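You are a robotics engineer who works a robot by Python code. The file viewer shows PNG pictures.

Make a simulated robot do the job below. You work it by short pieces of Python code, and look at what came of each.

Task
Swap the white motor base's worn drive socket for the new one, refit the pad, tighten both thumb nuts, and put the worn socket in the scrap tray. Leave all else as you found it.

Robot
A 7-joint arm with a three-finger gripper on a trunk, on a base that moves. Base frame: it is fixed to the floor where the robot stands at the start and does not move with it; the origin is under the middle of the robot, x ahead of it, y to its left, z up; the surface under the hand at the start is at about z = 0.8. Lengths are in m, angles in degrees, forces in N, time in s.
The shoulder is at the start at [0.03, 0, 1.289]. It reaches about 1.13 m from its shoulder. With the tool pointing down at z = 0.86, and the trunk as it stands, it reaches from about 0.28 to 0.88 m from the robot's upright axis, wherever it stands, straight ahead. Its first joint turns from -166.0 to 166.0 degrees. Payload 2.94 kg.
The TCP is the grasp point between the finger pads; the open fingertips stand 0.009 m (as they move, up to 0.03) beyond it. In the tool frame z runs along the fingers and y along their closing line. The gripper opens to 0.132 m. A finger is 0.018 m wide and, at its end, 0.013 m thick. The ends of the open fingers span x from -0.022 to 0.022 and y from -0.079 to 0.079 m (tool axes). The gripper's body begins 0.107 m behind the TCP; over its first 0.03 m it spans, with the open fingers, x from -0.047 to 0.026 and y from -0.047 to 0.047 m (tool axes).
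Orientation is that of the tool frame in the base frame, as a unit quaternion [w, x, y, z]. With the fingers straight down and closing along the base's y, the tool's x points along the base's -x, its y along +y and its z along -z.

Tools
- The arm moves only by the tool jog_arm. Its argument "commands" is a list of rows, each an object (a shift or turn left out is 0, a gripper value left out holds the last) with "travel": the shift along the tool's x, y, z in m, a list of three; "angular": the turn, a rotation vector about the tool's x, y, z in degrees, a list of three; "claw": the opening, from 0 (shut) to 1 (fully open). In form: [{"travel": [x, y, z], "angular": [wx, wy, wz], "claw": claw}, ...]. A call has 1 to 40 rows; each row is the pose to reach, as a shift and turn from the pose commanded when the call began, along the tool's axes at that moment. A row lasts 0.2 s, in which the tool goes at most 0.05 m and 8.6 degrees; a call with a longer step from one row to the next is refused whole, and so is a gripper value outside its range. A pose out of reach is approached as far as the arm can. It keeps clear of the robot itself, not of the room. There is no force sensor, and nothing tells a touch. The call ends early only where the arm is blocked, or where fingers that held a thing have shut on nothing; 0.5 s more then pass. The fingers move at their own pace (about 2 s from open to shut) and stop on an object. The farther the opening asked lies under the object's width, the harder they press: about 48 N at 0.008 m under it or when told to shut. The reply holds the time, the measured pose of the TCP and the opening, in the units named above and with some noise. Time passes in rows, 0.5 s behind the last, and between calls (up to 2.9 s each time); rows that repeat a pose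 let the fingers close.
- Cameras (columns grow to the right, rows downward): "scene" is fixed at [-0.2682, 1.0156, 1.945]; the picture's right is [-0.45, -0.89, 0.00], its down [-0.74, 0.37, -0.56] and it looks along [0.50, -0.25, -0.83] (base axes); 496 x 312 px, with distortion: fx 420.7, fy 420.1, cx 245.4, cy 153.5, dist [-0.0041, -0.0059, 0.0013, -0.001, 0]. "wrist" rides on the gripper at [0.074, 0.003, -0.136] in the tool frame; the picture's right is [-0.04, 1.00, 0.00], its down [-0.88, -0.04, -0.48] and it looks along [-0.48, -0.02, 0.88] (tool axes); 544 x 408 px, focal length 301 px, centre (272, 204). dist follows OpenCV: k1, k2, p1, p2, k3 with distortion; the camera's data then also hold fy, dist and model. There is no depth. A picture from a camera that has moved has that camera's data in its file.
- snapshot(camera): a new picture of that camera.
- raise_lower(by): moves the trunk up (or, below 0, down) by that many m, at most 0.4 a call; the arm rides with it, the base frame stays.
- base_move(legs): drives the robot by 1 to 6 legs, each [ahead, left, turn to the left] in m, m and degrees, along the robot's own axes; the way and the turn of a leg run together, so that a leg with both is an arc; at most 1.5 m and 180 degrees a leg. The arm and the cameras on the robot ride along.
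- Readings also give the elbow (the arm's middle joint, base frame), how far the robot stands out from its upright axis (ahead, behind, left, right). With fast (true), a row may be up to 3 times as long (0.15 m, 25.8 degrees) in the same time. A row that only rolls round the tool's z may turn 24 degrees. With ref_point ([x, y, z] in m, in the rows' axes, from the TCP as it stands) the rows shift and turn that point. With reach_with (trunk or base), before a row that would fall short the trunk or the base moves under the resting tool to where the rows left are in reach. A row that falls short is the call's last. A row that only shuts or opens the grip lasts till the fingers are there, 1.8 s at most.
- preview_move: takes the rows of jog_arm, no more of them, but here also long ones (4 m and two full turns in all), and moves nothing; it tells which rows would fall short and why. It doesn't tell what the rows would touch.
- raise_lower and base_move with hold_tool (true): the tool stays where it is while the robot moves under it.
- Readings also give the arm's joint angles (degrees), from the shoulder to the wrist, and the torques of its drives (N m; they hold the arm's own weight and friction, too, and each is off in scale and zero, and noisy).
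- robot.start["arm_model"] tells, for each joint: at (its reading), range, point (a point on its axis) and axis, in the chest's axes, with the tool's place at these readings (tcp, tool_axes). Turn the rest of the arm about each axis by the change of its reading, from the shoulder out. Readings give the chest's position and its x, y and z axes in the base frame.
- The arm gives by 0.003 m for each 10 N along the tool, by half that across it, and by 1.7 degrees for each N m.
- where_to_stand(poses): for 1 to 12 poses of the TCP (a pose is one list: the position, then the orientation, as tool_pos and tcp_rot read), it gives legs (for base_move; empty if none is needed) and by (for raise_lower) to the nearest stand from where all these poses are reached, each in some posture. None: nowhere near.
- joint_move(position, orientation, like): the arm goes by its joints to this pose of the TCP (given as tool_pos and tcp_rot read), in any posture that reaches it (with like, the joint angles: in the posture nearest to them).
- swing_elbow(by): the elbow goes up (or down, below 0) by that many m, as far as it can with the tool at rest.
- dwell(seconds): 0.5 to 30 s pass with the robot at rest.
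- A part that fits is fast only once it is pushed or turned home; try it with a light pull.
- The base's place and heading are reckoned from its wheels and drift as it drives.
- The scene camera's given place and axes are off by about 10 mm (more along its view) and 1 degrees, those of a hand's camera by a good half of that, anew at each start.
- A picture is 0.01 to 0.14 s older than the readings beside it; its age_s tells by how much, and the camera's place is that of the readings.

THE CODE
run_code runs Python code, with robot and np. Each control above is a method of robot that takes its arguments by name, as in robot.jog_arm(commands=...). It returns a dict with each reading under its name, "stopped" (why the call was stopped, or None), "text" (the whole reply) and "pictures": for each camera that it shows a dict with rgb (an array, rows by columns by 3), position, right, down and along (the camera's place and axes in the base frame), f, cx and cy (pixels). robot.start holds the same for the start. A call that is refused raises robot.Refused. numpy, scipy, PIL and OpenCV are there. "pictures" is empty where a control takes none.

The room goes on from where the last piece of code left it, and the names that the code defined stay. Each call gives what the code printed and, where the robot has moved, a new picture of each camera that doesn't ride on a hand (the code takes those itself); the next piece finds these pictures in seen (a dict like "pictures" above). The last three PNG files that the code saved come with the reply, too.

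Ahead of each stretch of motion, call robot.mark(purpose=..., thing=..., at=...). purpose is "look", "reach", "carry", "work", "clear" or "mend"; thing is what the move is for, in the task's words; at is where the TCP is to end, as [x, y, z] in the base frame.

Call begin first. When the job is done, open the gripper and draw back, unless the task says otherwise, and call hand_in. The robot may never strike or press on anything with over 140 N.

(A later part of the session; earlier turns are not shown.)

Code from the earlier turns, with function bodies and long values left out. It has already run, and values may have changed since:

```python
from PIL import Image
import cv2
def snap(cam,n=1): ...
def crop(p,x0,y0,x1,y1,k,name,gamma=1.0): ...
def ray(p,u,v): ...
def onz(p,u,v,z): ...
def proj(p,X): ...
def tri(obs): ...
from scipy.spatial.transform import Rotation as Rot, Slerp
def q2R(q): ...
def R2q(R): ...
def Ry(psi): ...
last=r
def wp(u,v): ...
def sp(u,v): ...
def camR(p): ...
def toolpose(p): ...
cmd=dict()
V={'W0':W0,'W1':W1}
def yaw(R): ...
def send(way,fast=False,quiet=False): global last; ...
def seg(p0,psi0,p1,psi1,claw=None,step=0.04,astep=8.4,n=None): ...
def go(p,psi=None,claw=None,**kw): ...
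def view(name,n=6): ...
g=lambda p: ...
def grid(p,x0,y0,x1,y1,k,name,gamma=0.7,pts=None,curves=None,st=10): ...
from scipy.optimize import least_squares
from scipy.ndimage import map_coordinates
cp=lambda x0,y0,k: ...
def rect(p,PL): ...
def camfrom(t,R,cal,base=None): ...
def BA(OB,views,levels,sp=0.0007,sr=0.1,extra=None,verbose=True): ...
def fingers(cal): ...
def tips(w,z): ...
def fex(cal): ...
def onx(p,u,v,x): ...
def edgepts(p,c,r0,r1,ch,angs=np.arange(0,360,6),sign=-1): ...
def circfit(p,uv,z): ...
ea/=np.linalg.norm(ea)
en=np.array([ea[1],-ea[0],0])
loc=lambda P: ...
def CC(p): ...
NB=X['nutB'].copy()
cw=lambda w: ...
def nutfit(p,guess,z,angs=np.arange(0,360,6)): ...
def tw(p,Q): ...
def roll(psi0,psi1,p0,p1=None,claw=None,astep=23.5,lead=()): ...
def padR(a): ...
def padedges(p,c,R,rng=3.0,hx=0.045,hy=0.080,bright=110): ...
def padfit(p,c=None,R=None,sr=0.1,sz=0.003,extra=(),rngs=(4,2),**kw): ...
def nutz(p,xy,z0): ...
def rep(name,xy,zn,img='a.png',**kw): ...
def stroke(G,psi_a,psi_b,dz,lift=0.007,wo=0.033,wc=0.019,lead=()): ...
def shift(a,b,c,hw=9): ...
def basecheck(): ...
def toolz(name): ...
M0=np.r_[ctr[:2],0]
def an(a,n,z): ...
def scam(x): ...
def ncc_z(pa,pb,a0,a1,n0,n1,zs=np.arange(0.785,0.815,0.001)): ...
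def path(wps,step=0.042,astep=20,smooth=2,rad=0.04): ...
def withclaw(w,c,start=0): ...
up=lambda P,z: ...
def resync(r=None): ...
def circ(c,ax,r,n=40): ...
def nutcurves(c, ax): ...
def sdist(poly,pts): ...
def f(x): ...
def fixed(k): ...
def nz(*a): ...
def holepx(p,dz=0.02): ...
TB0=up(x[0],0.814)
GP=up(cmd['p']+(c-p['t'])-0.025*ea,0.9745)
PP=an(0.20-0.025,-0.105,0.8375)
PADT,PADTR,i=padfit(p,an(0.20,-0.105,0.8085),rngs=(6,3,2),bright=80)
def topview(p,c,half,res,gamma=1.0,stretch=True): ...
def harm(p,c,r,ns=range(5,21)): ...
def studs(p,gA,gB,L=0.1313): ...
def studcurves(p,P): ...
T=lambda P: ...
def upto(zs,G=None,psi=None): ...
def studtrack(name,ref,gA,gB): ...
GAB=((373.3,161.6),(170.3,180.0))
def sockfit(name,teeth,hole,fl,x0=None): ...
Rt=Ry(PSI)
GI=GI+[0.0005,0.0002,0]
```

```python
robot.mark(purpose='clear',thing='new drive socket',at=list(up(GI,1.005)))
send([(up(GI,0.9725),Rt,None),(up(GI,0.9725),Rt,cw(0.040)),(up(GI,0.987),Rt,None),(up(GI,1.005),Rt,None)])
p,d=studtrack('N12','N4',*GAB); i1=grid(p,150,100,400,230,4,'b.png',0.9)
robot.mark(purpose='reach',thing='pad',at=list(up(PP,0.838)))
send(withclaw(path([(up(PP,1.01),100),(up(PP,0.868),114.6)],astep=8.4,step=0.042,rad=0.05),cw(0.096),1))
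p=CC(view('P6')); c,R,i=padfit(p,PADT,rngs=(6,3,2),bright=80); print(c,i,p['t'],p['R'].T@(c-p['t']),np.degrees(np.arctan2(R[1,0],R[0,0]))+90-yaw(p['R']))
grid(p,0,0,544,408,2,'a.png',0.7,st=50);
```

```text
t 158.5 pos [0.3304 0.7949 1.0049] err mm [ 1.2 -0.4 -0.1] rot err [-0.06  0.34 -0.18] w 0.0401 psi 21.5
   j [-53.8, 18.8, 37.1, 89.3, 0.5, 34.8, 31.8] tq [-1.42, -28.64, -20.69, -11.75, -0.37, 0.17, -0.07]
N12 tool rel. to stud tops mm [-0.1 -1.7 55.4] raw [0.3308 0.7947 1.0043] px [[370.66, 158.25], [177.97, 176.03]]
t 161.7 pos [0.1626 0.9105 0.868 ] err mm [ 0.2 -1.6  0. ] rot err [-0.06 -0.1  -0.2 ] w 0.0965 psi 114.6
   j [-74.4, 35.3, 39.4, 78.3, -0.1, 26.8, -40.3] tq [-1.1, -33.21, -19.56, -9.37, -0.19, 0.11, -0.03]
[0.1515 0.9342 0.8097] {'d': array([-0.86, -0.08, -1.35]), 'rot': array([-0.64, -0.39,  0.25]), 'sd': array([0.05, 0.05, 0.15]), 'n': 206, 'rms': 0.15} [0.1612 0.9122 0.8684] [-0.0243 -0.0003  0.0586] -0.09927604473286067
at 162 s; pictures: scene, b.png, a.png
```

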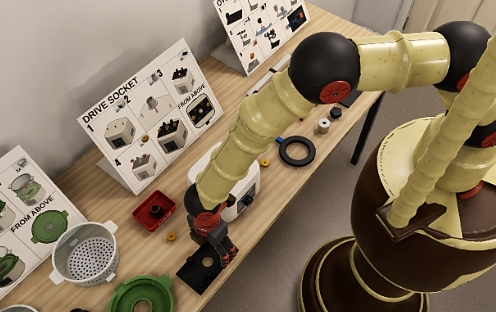

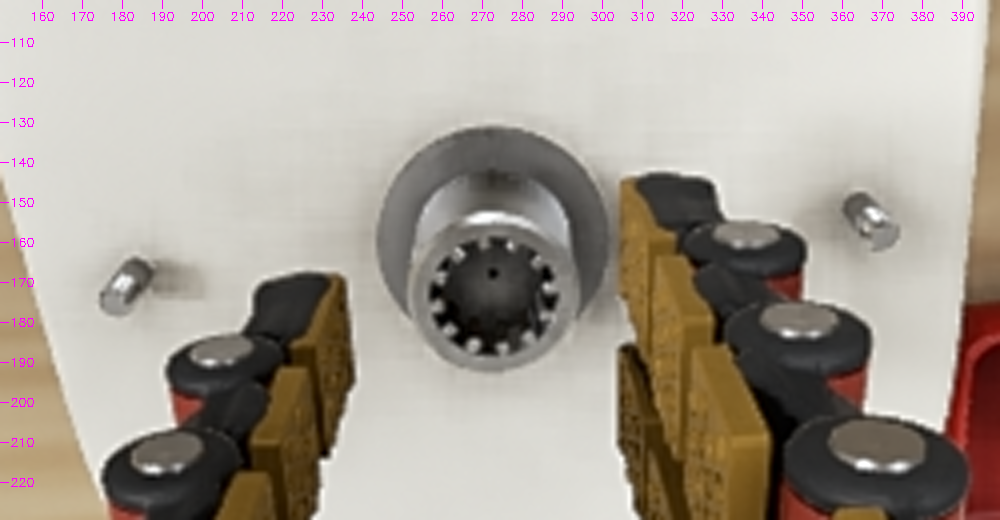

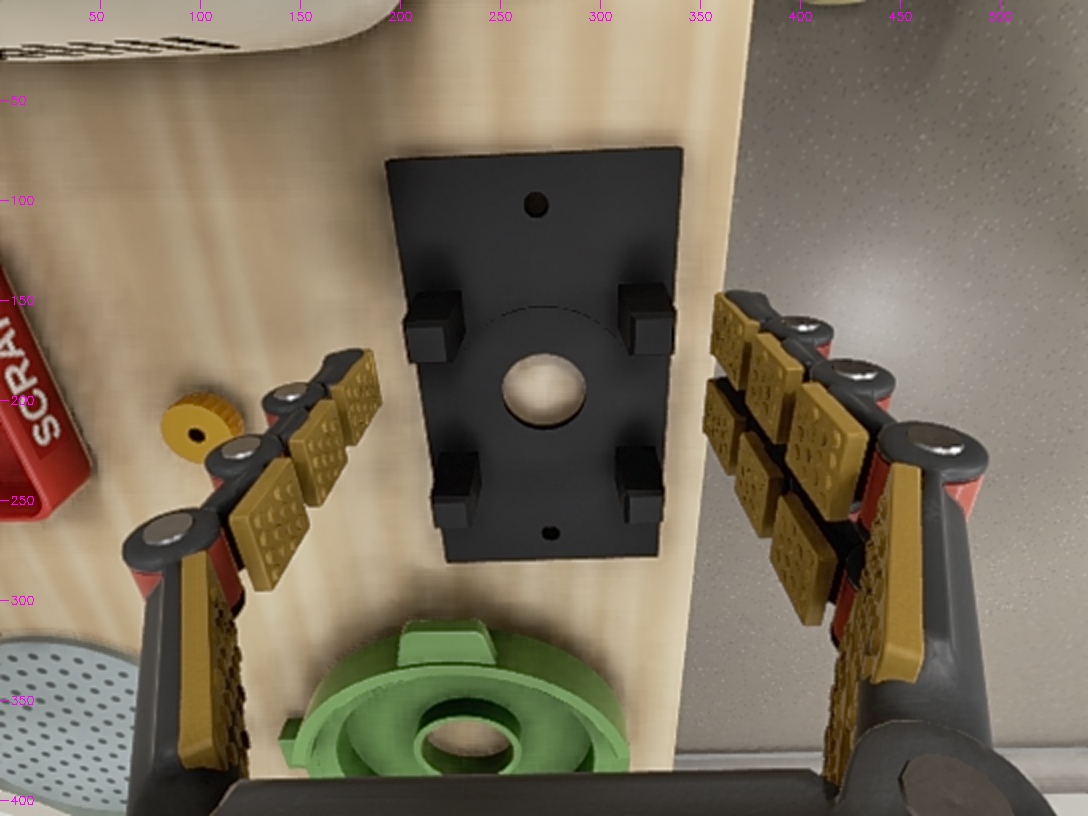

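```python
G2=cmd['p']+Ry(114.6)@[0.0005,0,0.0283]
send([(up(G2,0.852),Ry(114.6),None),(G2,Ry(114.6),None),(G2,Ry(114.6),cw(0.074))])
p=CC(view('P7')); sh=[shift(V['P4'],V['P7'],c,8) for c in[(352,80),(183,87),(335,303),(270,170)]]; print(p['t'],sh)
if abs(last['gripper_width']-0.082)<0.002:
    robot.mark(purpose='carry',thing='pad',at=list(GP))
    send(path([(up(G2,1.022),114.6),(up(GP,1.016),114.6)],astep=8.4,step=0.038,rad=0.045))
    p=CC(view('P8')); print(p['t'],[shift(V['P3'],V['P8'],c,8) for c in[(352,80),(183,87),(335,303),(270,170)]])
    print([(c,shift(V['P3'],V['P8'],c,hw)) for c,hw in[((240,57),9),((295,54),9),((270,208),10)]])
    grid(p,0,0,544,408,2,'a.png',0.7,st=50);
```

```text
t 163.9 pos [0.1632 0.9112 0.8407] err mm [ 0.6 -0.5  1. ] rot err [-0.16 -0.03 -0.36] w 0.0824 psi 114.6
   j [-74.3, 38.4, 39.9, 76.4, -0.1, 25.2, -40.1] tq [-1.73, -33.01, -20.11, -10.08, -0.31, 0.04, 0.1]
[0.1619 0.9121 0.8417] [(array([-1.41,  1.82]), 0.997), (array([1.19, 2.53]), 0.992), (array([0.55, 0.43]), 0.995), None]
t 166.8 pos [0.3414 0.7704 1.0161] err mm [ 1.2 -2.2  0.1] rot err [-0.25  0.03 -0.36] w 0.0824 psi 114.6
   j [-51.6, 16.1, 37.4, 91.7, -0.2, 34.8, -62.8] tq [-1.79, -28.14, -19.97, -12.66, -0.18, 0.1, -0.12]
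[0.3397 0.7694 1.0162] [(array([-1.19,  1.87]), 0.997), (array([1.17, 2.48]), 0.996), (array([0.56, 0.03]), 0.994), None]
[((240, 57), (array([-0.55,  2.58]), 0.982)), ((295, 54), (array([-1.03,  2.26]), 0.978)), ((270, 208), (array([-1.7 ,  7.17]), 0.662))]
at 167 s; pictures: scene, a.png
```

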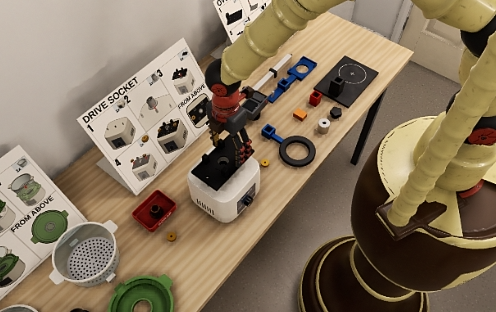

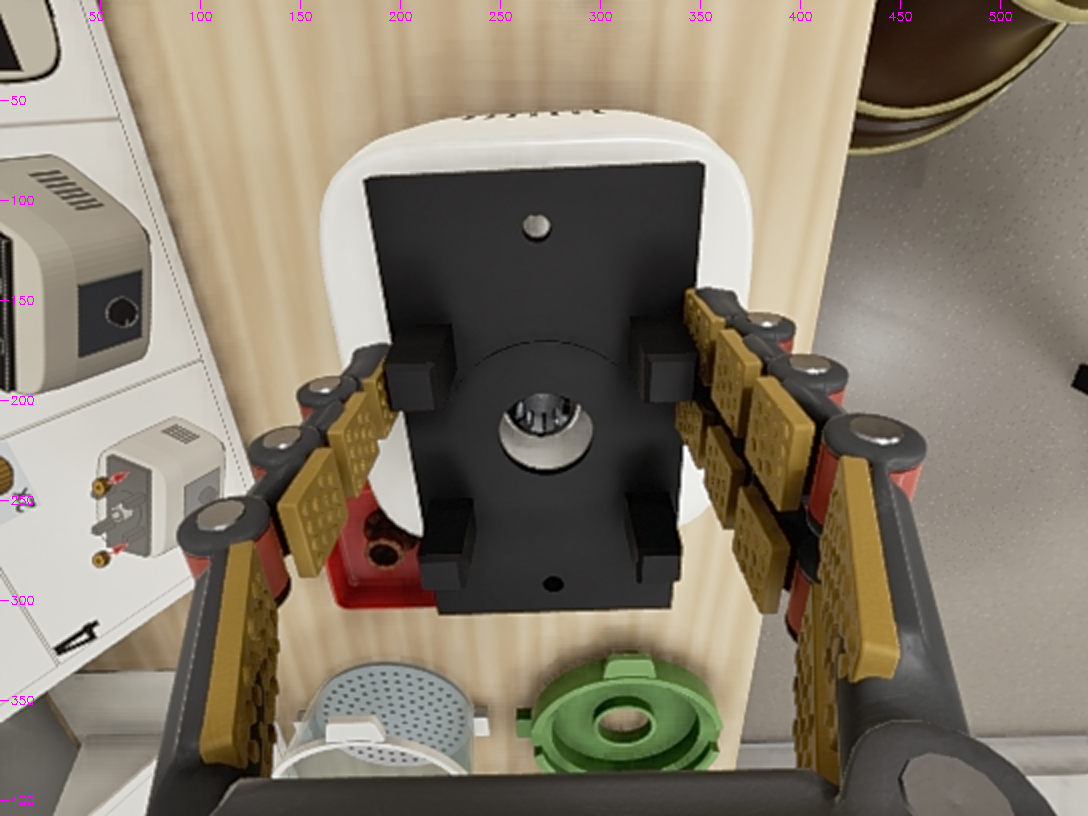

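```python
def outline(p,c,angs,r0,r1):
    F=p['f32']; ch=(F[...,2]+5)/(F[...,0]+5); e=edgepts(p,c,r0,r1,cv2.GaussianBlur(ch,(0,0),0.7),angs); return e
def bodypts(p):
    out=[]; F=p['f32']; ch=cv2.GaussianBlur((F[...,2]+5)/(F[...,0]+5),(0,0),0.7); Yv=F.mean(2)
    for a in np.radians(np.arange(0,360,3)):
        d=np.cos(a)*ea+np.sin(a)*en; r=0.086/(abs(np.cos(a))**5+abs(np.sin(a))**5)**0.2; rr=np.arange(r-0.012,r+0.02,0.0001)
        P=up(M0,0.927)+rr[:,None]*d; uv=proj(p,P)
        if uv.min()<3 or uv[:,0].max()>540 or uv[:,1].max()>380: continue
        v=map_coordinates(ch,[uv[:,1],uv[:,0]],order=3); y=map_coordinates(Yv,[uv[:,1],uv[:,0]],order=1); i=np.gradient(v).argmin()
        if 30<i<len(rr)-30 and y[i-30]>170 and v[i-30]>0.9 and y[i+30]>140 and 0.62<v[i+30]<0.85: out.append((round(np.degrees(a)),rr[i],P[i]))
    return out
def bodyrel(pr,p):
    A={a:P for a,r,P in bodypts(pr)};B={a:P for a,r,P in bodypts(p)}; J=[];y=[]
    for a in A:
        if a in B and (a-3)%360 in A and (a+3)%360 in A:
            t=A[(a+3)%360]-A[(a-3)%360]; n=np.array([t[1],-t[0]])/np.linalg.norm(t); r=(A[a]-M0)[:2]
            J.append([n[0],n[1],n@[-r[1],r[0]],n@r]); y.append(n@(B[a]-A[a])[:2])
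    J=np.array(J);y=np.array(y); s=least_squares(lambda x:(J@x-y)/0.0002,np.zeros(4),loss='cauchy',x_scale=[1e-3,1e-3,.01,.01]); sd=np.sqrt(np.diag(np.linalg.inv(s.jac.T@s.jac)))
    print('body shift mm',s.x[:2]*1e3,'yaw',np.degrees(s.x[2]),'scale',s.x[3],'n',len(y),'sd',sd[:2]*1e3,np.degrees(sd[2])); return s.x
p3=CC(V['P3']);p8=CC(V['P8']);p2=CC(V['P2'])
b=bodyrel(p3,p8); bodyrel(p2,p3)
res={}
for k,q in(('P2',p2),('P3',p3),('P8',p8)):
    c,R,i=padfit(q,tw(q,[[-0.025,0,0.031]])[0],sr=0.5,rngs=(5,3,2)); res[k]=(c,R); print(k,c,i,'in tool',q['R'].T@(c-q['t']))
err=(res['P8'][0]-res['P3'][0])[:2]-b[:2]; eyaw=np.degrees(Rot.from_matrix(res['P8'][1]@res['P3'][1].T).as_rotvec())-[0,0,np.degrees(b[2])]
print('pad offset vs lift-off',err*1e3,eyaw)
Image.fromarray(np.hstack([grid(q,242,190,302,240,10,None,0.7,curves=[proj(q,circ(up(res[k][0],0.9625),[0,0,1],0.0131))]) for k,q in(('P3',p3),('P8',p8))])).save('a.png')
```

```text
body shift mm [-1.292  -0.2454] yaw 0.022435442118966257 scale 0.0027471248098206364 n 24 sd [0.3214 0.2679] 0.3599178956400143
body shift mm [ 2.7544 -1.4667] yaw -0.08001111512874054 scale -0.006092215815461136 n 14 sd [0.2294 0.1573] 0.36550196904039717
P2 [0.329  0.7951 0.9439] {'d': array([ 0.01, -0.21,  0.68]), 'rot': array([-0.28, -0.31,  0.37]), 'sd': array([0.04, 0.04, 0.09]), 'n': 179, 'rms': 0.1} in tool [-0.0248  0.0001  0.0303]
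P3 [0.3302 0.7943 0.9859] {'d': array([-0.03, -0.12,  0.47]), 'rot': array([-0.35, -0.31,  0.31]), 'sd': array([0.04, 0.04, 0.09]), 'n': 178, 'rms': 0.1} in tool [-0.0249  0.0001  0.0305]
P8 [0.3286 0.793  0.9841] {'d': array([-0.74,  0.94, -0.94]), 'rot': array([-0.39, -0.22,  0.24]), 'sd': array([0.04, 0.04, 0.09]), 'n': 180, 'rms': 0.1} in tool [-0.0262  0.0003  0.0319]
pad offset vs lift-off [-0.2851 -1.0684] [-0.0376  0.0889 -0.0902]
at 167 s; pictures: a.png
```

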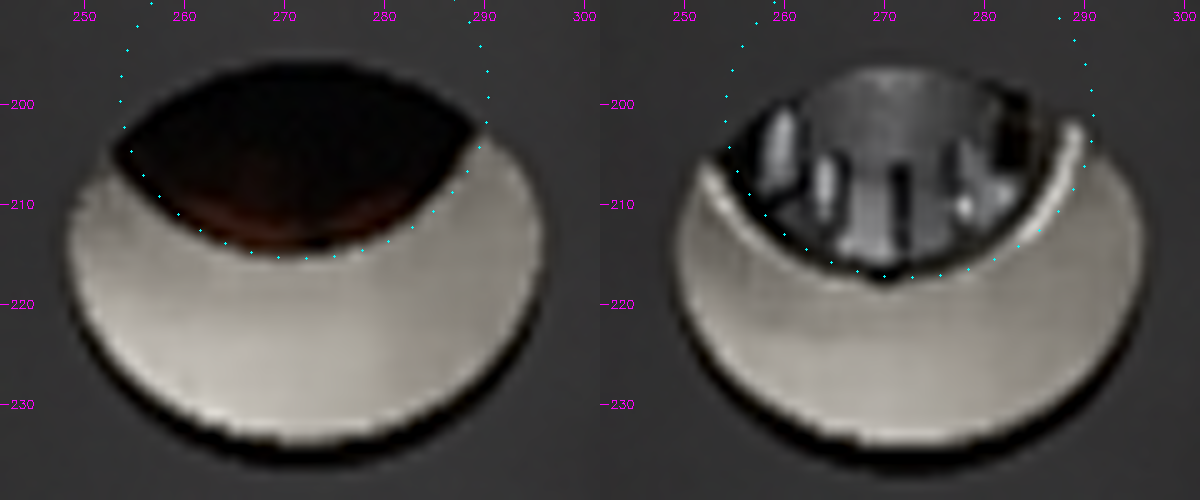

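```python
G3=cmd['p']+0.001*ea+0.0008*en
upto([1.008,1.002,0.997,0.9935],G3,114.7)
p=CC(view('P9')); c,R,i=padfit(p,tw(p,[[-0.026,0,0.032]])[0],sr=0.5,rngs=(5,3,2)); print(c,i,p['R'].T@(c-p['t']))
bodyrel(p2,p); print('pad shift vs seated',(c-res['P2'][0])*1e3)
grid(p,0,0,544,408,2,'a.png',0.7,st=50)
Image.fromarray(np.hstack([grid(p,248,93,288,133,12,None,0.5),grid(p,242,186,302,246,8,None,0.6),grid(p,256,272,296,312,12,None,0.5)])).save('b.png')
```

```text
t 167.9 pos [0.3414 0.7718 0.9924] err mm [ 0.9 -2.1 -1.1] rot err [-0.06 -0.1   0.05] w 0.0824 psi 114.7
   j [-51.7, 18.1, 38.4, 90.9, -0.1, 32.3, -63.4] tq [-1.42, -29.73, -20.88, -11.24, -0.33, 0.07, -0.06]
[0.3292 0.796  0.9625] {'d': array([-0.32,  0.  ,  0.18]), 'rot': array([-0.17, -0.32,  0.76]), 'sd': array([0.04, 0.04, 0.09]), 'n': 181, 'rms': 0.1} [-0.0261  0.0003  0.0318]
body shift mm [ 1.365  -0.6654] yaw -0.022710677606301376 scale -0.0016201814373625189 n 15 sd [0.172  0.1413] 0.29317343705458465
pad shift vs seated [ 0.1679  0.8429 18.5558]
at 168 s; pictures: scene, a.png, b.png
```

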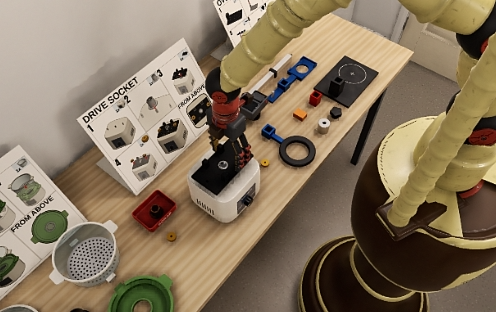

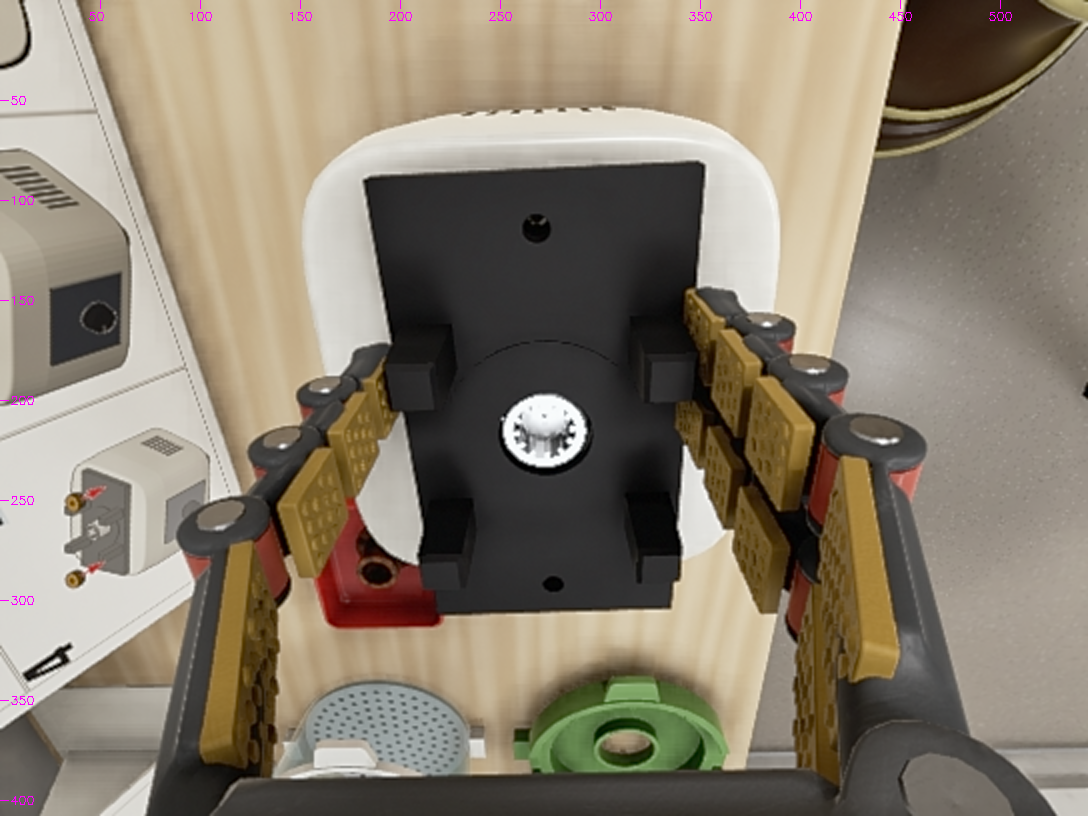

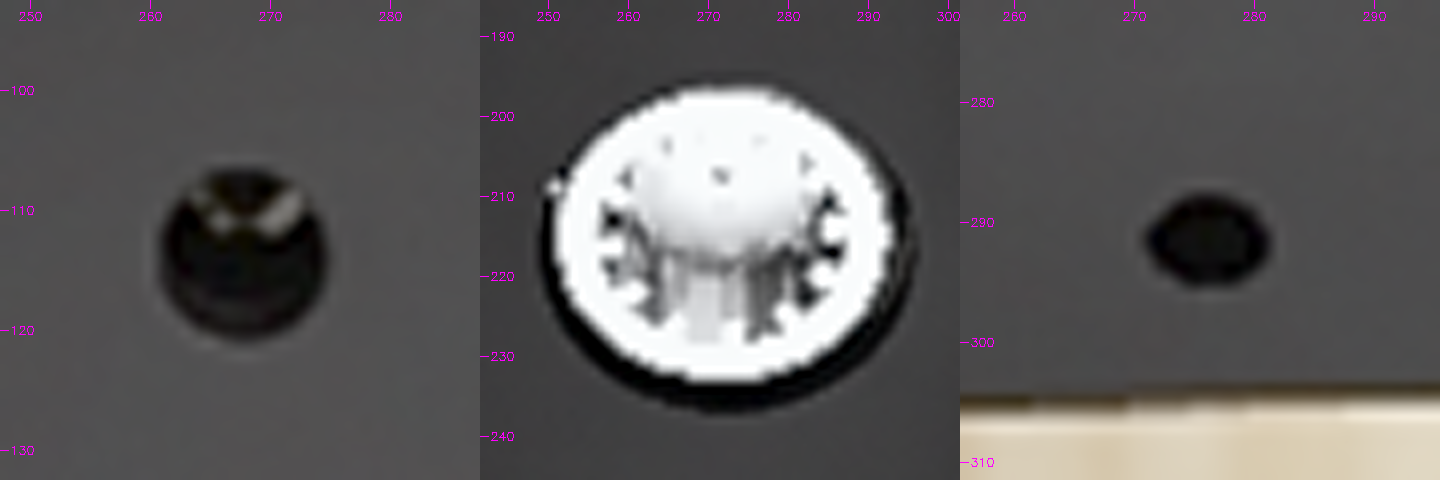

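```python
G3=cmd['p']-0.0005*ea+0.0002*en
upto([0.990,0.987,0.984,0.981,0.978,0.975],G3,114.6)
p=CC(view('P10')); c,R,i=padfit(p,tw(p,[[-0.026,0,0.032]])[0],sr=0.5,rngs=(5,3,2)); print(c,i,p['R'].T@(c-p['t']),p['t'])
bodyrel(p2,p); print('pad shift vs seated',(c-res['P2'][0])*1e3)
grid(p,0,0,544,408,2,'a.png',0.7,st=50)
Image.fromarray(np.vstack([np.hstack([grid(q,248,93,288,133,12,None,0.5),grid(q,242,192,302,252,8,None,0.6),grid(q,256,272,296,312,12,None,0.5)]) for q in(p2,p)])).save('b.png')
```

```text
t 169.3 pos [0.3427 0.7713 0.9842] err mm [ 1.8 -2.2  9.2] rot err [-0.22 -0.13 -0.01] w 0.0824 psi 114.6
   j [-51.7, 19.7, 38.4, 89.7, -0.3, 32.1, -63.1] tq [-3.31, -18.48, -13.77, -9.18, -0.12, -1.49, 0.06]
[0.33   0.7948 0.9527] {'d': array([-0.33, -0.03,  0.26]), 'rot': array([-0.36, -0.34,  0.56]), 'sd': array([0.04, 0.04, 0.09]), 'n': 181, 'rms': 0.1} [-0.0261  0.0003  0.0317] [0.3411 0.7713 0.9845]
body shift mm [ 1.1981 -1.8631] yaw -0.266726503753321 scale -0.0033327519239223086 n 15 sd [0.2192 0.1441] 0.30372011775049884
pad shift vs seated [ 0.9904 -0.3768  8.7508]
at 169 s; pictures: scene, a.png, b.png
```

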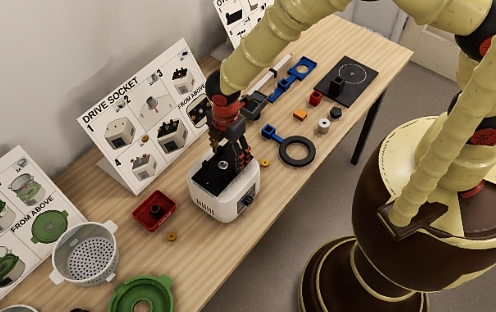

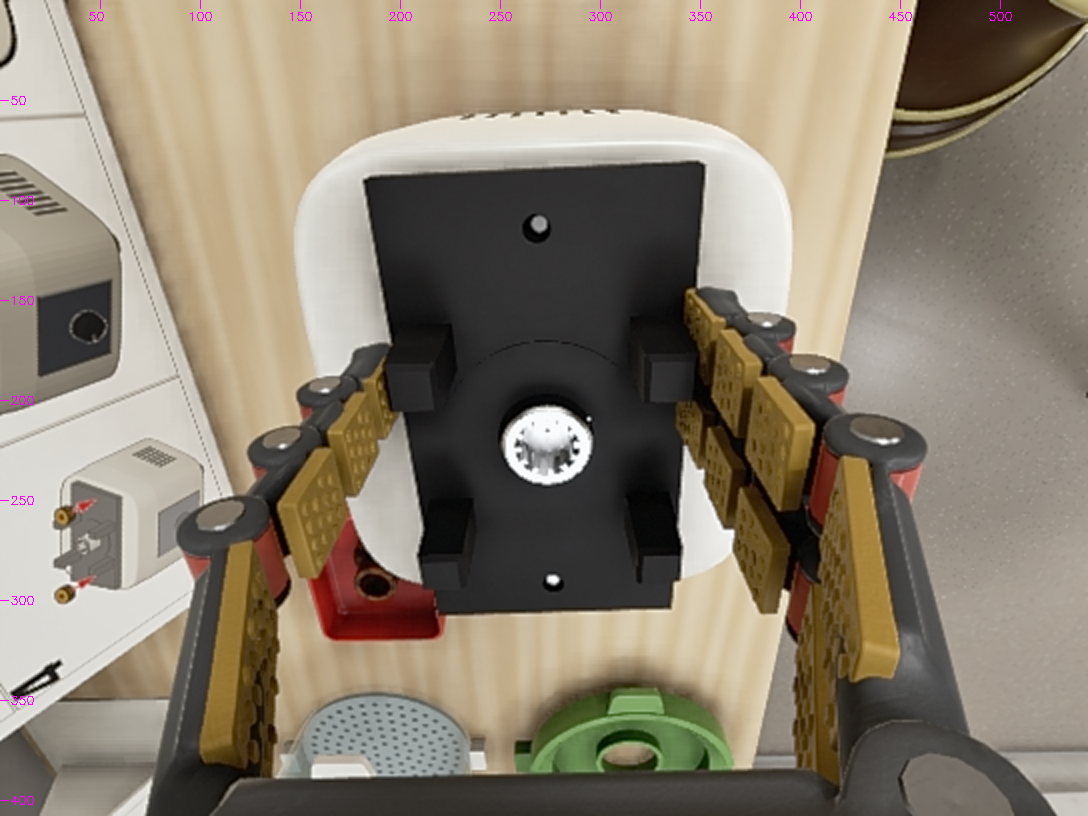

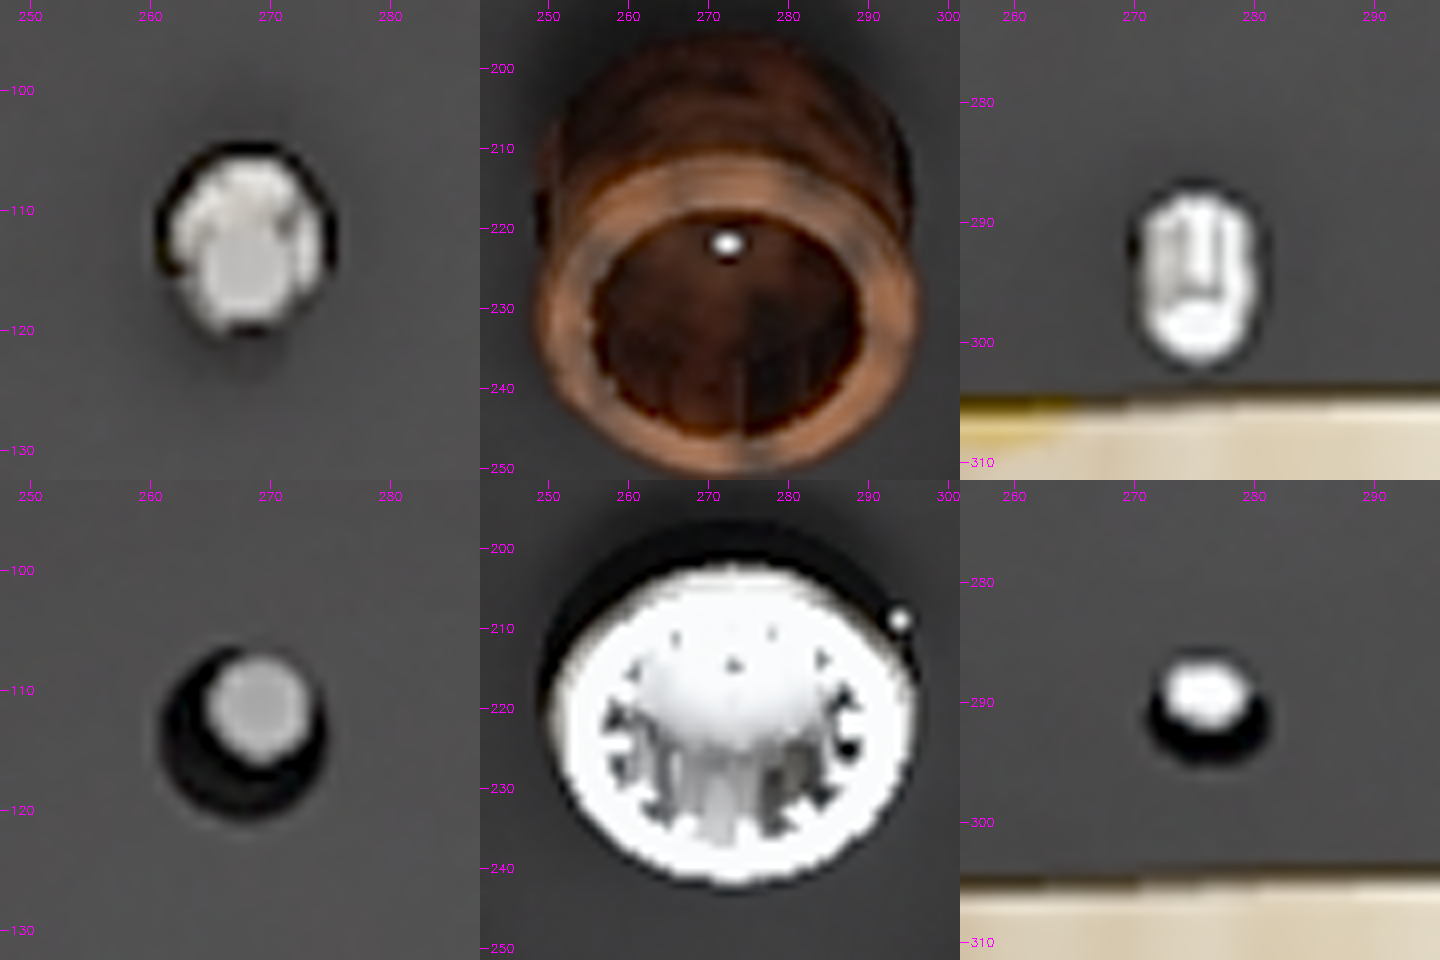

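```python
G3=cmd['p']+Ry(114.6)@[0.0004,0.0003,0]
upto([0.9865],G3,114.3)
def padview(name):
    p=CC(view(name)); c,R,i=padfit(p,tw(p,[[-0.026,0,0.032]])[0],sr=0.5,rngs=(5,3,2)); print(c,i,p['R'].T@(c-p['t']),p['t'])
    Image.fromarray(np.hstack([grid(p,248,93,288,133,12,None,0.5),grid(p,242,192,302,252,8,None,0.6),grid(p,256,272,296,312,12,None,0.5)])).save('b.png'); return p
p=padview('P11')
```

```text
t 169.9 pos [0.3429 0.7715 0.9844] err mm [ 2.1 -1.5 -2.1] rot err [-0.25  0.03  0.2 ] w 0.0824 psi 114.3
   j [-51.6, 19.0, 38.5, 90.3, -0.2, 32.1, -62.9] tq [-3.04, -30.55, -21.6, -12.86, 0.23, -0.12, -0.06]
[0.3303 0.7949 0.9529] {'d': array([-0.33, -0.03,  0.25]), 'rot': array([-0.47, -0.23,  0.23]), 'sd': array([0.04, 0.04, 0.09]), 'n': 180, 'rms': 0.1} [-0.0261  0.0003  0.0318] [0.3414 0.7714 0.9848]
at 170 s; pictures: scene, b.png
```

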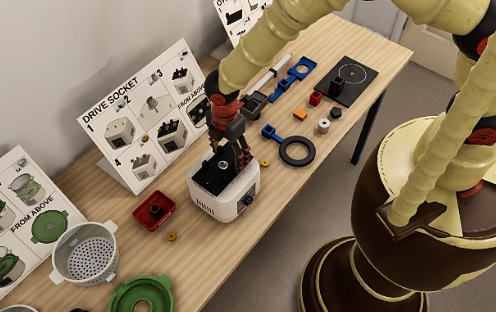

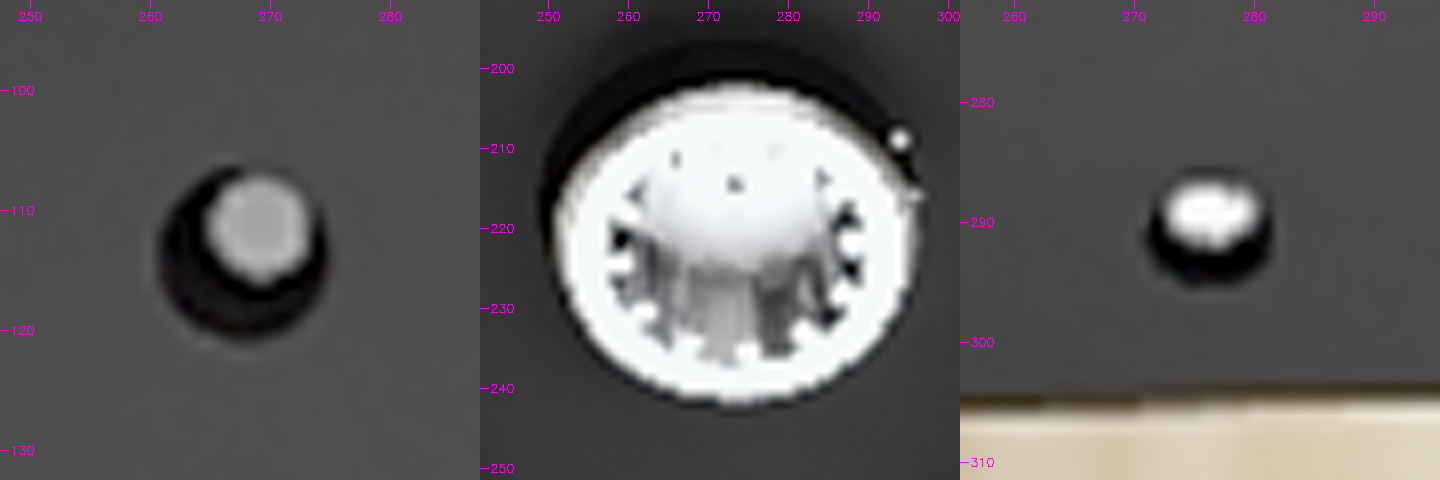

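```python
G3=cmd['p']+Ry(114.6)@[0.0016,0.0002,0]
upto([0.9855],G3,114.2)
p=padview('P12')
```

```text
t 170.3 pos [0.3414 0.7731 0.984 ] err mm [ 0.2  1.6 -1.5] rot err [0.   0.   0.04] w 0.0824 psi 114.2
   j [-51.6, 18.8, 38.6, 90.5, 0.1, 31.8, -63.0] tq [-0.74, -28.66, -20.4, -11.19, -0.27, 0.04, -0.04]
[0.3299 0.7954 0.9548] {'d': array([-0.31, -0.03,  0.2 ]), 'rot': array([-0.19, -0.38,  0.2 ]), 'sd': array([0.04, 0.04, 0.09]), 'n': 177, 'rms': 0.1} [-0.0261  0.0003  0.0318] [0.3409 0.7717 0.9866]
at 170 s; pictures: scene, b.png
```

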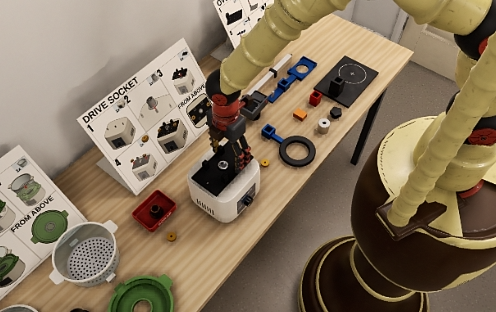

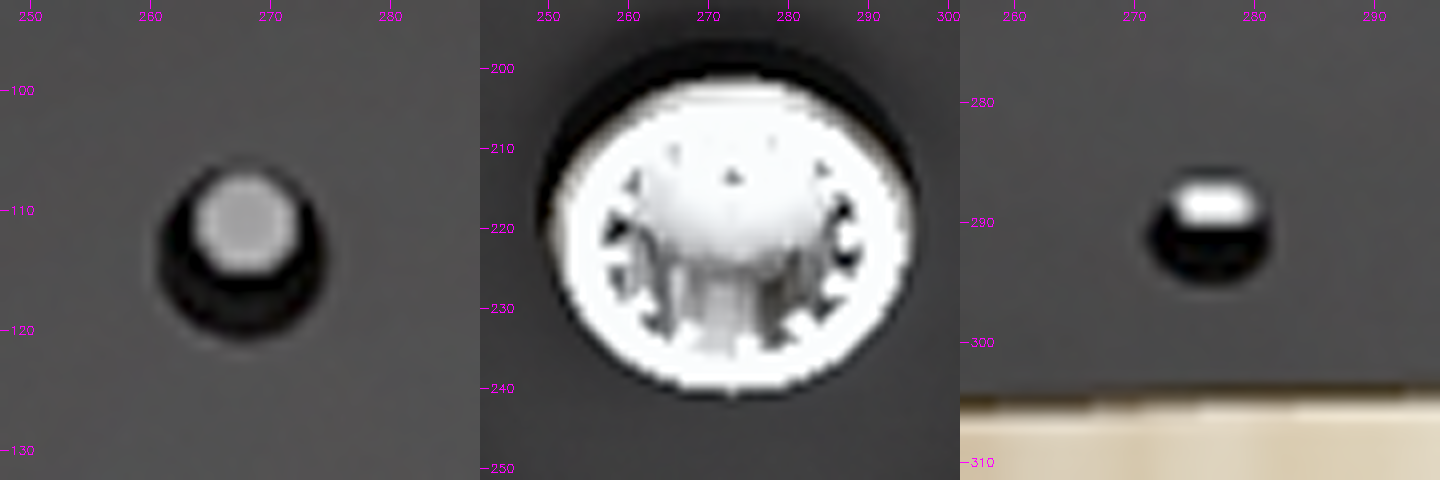

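```python
G3=cmd['p']+Ry(114.6)@[0.0006,0.0,0]
upto([0.9845,0.983,0.981],G3,114.2)
p=padview('P13')
if last['tool_pos'][2]<0.9825 and last['joint torques'][1]<-26.5:
    upto([0.978,0.975,0.972]); p=padview('P14')
```

```text
t 171.2 pos [0.3427 0.7715 0.9807] err mm [ 1.2  0.6 -0.3] rot err [-0.1   0.06  0.04] w 0.0824 psi 114.2
   j [-51.4, 19.2, 38.8, 90.3, 0.2, 31.4, -63.3] tq [-0.62, -29.87, -20.59, -10.86, -0.19, 0.1, -0.13]
[0.3311 0.7947 0.9492] {'d': array([-0.3 , -0.06,  0.22]), 'rot': array([-0.23, -0.14,  0.16]), 'sd': array([0.04, 0.04, 0.09]), 'n': 179, 'rms': 0.1} [-0.0261  0.0003  0.0318] [0.3422 0.7711 0.9809]
t 172.0 pos [0.3422 0.7725 0.9743] err mm [0.7 1.6 2.3] rot err [-0.1   0.06  0.14] w 0.0824 psi 114.2
   j [-51.5, 19.9, 39.0, 89.9, 0.2, 31.0, -63.3] tq [-1.01, -25.1, -17.87, -10.23, -0.39, 0.06, 0.03]
[0.3292 0.7947 0.9432] {'d': array([-0.29, -0.08,  0.18]), 'rot': array([-0.4 , -0.22,  0.12]), 'sd': array([0.04, 0.04, 0.09]), 'n': 179, 'rms': 0.1} [-0.026   0.0003  0.0318] [0.3403 0.7712 0.9751]
at 172 s; pictures: scene, b.png
```

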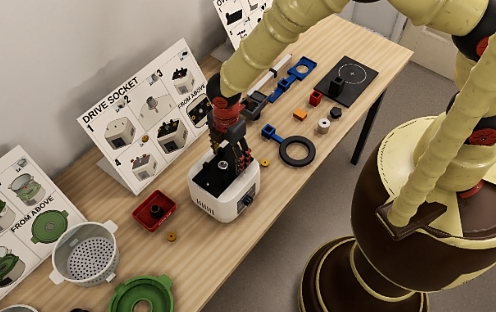

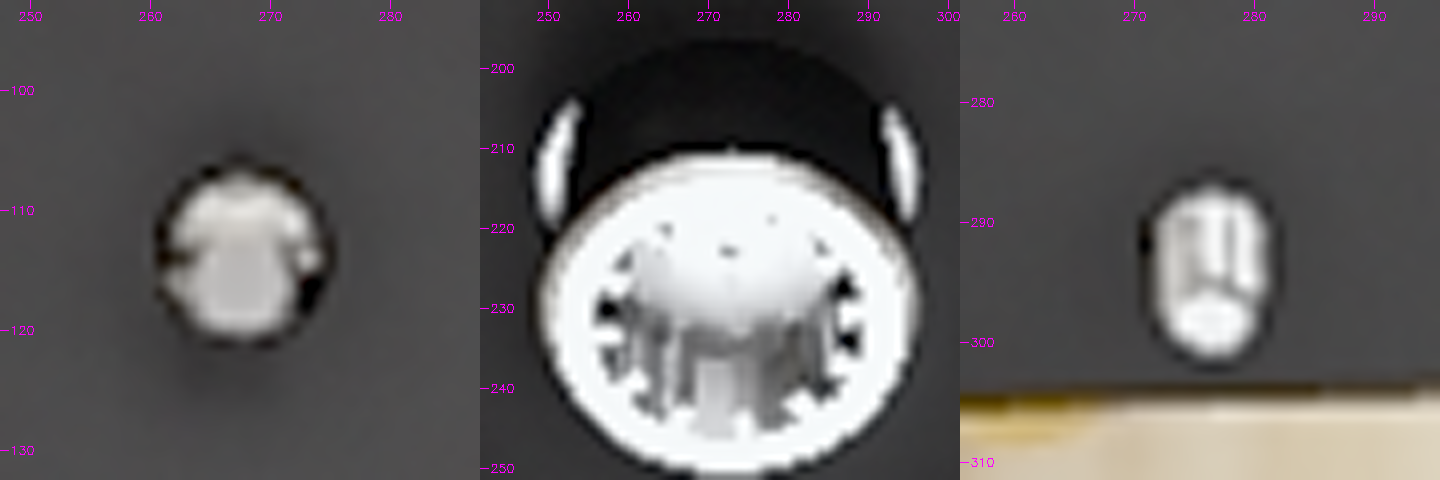

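```python
robot.mark(purpose='clear',thing='pad',at=list(up(G3,1.01)))
Rp=Ry(114.2)
send([(up(G3,0.9745),Rp,None),(up(G3,0.9745),Rp,cw(0.094)),(up(G3,0.989),Rp,None),(up(G3,1.01),Rp,None)])
p=CC(view('P15')); grid(p,120,30,420,300,3,'b.png',0.7)
robot.mark(purpose='reach',thing='thumb nut',at=list(up(TB0,0.8335)))
w=path([(up(TB0,1.012),114),(up(TB0,0.858),114)],astep=8.4,step=0.042,rad=0.04)
send(withclaw(w,cw(0.038),2))
p=CC(view('B11')); x=nutfit(p,TB0,0.8145); print(x,p['t'])
grid(p,170,80,380,260,4,'a.png',0.8);
```

```text
t 173.9 pos [0.3411 0.7713 1.0086] err mm [-0.4  0.4 -1.4] rot err [-0.1   0.06  0.04] w 0.0935 psi 114.2
   j [-51.6, 16.9, 37.6, 91.2, 0.2, 34.1, -63.1] tq [-0.74, -27.8, -20.09, -11.58, -0.19, 0.2, -0.15]
t 176.4 pos [0.3674 0.637  0.8601] err mm [1.5 0.3 2.1] rot err [-0.1   0.06 -0.17] w 0.038 psi 114.0
   j [-38.5, 24.2, 48.4, 92.9, 0.6, 14.3, -76.1] tq [-1.84, -26.51, -16.9, -6.21, -0.29, 0.21, -0.06]
(array([0.3663, 0.6382, 0.0029]), 0.07, array([0.3666, 0.6371, 0.0133]), 0.55) [0.3654 0.6378 0.8585]
at 176 s; pictures: scene, b.png, a.png
```

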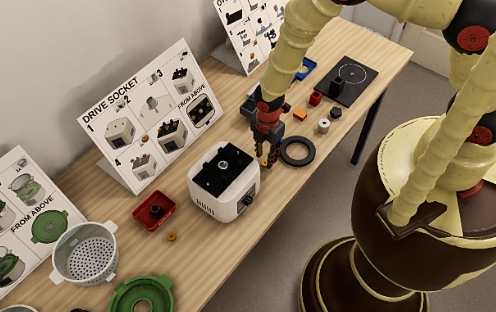

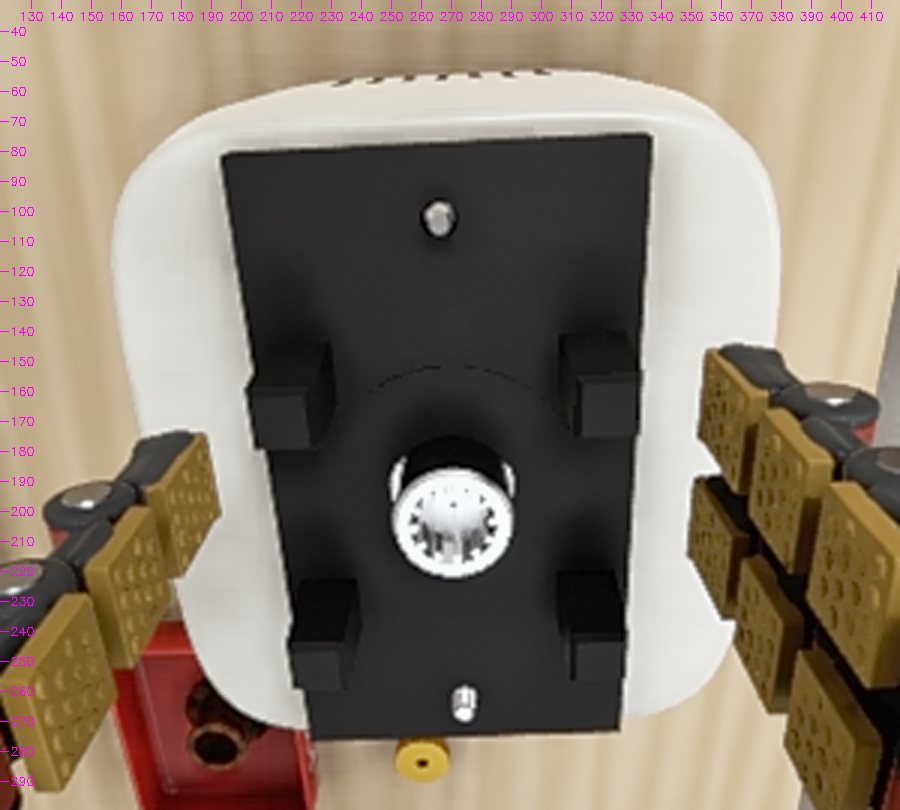

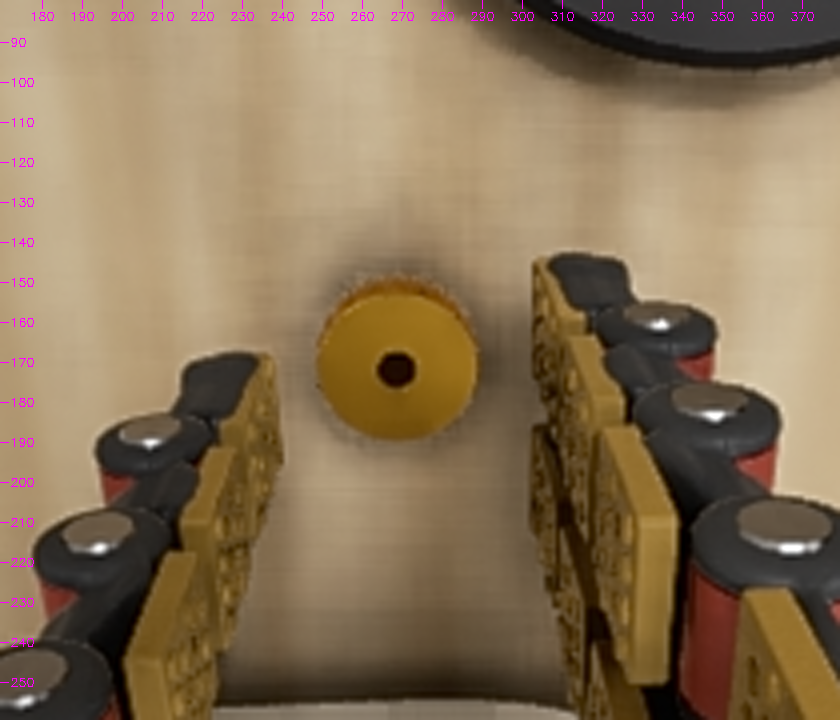

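```python
G4=up(cmd['p']+[0.0012,0.0001,0],0.8335)
send([(up(G4,0.843),Ry(114),None),(G4,Ry(114),None),(G4,Ry(114),cw(0.023))])
p=CC(view('B12')); h0=holepx(p); print(h0,p['t'])
GB=up(NB+[-0.0003,0.0002,0],0.9825)
robot.mark(purpose='carry',thing='thumb nut',at=list(GB))
r=upto([0.842,0.86],G4); p=CC(view('B13')); h1=holepx(p); print(h1)
if not r['stopped'] and np.abs(h1-h0).max()<0.7 and h1[1]>185:
    r=send(path([(up(G4,1.02),165),(up(GB,1.018),214),(up(GB,0.987),216)],astep=8.4,step=0.03,rad=0.025))
    p=CC(view('B14')); print(holepx(p),p['t'])
grid(p,0,0,544,408,2,'a.png',0.7,st=50)
Image.fromarray(np.hstack([grid(V[k],235,145,305,215,6,None,0.6) for k in('B7','B13','B14') if k in V])).save('b.png')
```

```text
t 178.1 pos [0.3685 0.6356 0.8341] err mm [ 1.4 -1.2  0.6] rot err [-0.03  0.16 -0.17] w 0.0258 psi 114.0
   j [-38.4, 27.5, 49.2, 90.6, 0.6, 12.5, -76.3] tq [-1.61, -27.09, -17.21, -5.95, -0.32, 0.16, -0.08]
[270.6869 190.587 ] [0.3678 0.6368 0.8335]
t 179.0 pos [0.3691 0.6359 0.8598] err mm [ 2.  -0.9 -0.2] rot err [-0.1   0.06 -0.17] w 0.0258 psi 114.0
   j [-38.3, 24.1, 48.3, 92.9, 0.6, 14.4, -76.3] tq [-0.95, -26.66, -17.27, -5.97, -0.23, 0.17, -0.12]
[270.6281 190.5742]
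t 182.3 pos [0.3564 0.7358 0.9862] err mm [ 0.  -0.2 -0.8] rot err [-0.07  0.22  0.  ] w 0.0258 psi 216.0
   j [-47.8, 16.9, 39.6, 92.7, 0.3, 30.5, -168.7] tq [-1.78, -27.05, -19.7, -11.44, -0.31, 0.0, -0.08]
[270.738  190.4664] [0.3571 0.7364 0.9869]
at 182 s; pictures: scene, a.png, b.png
```

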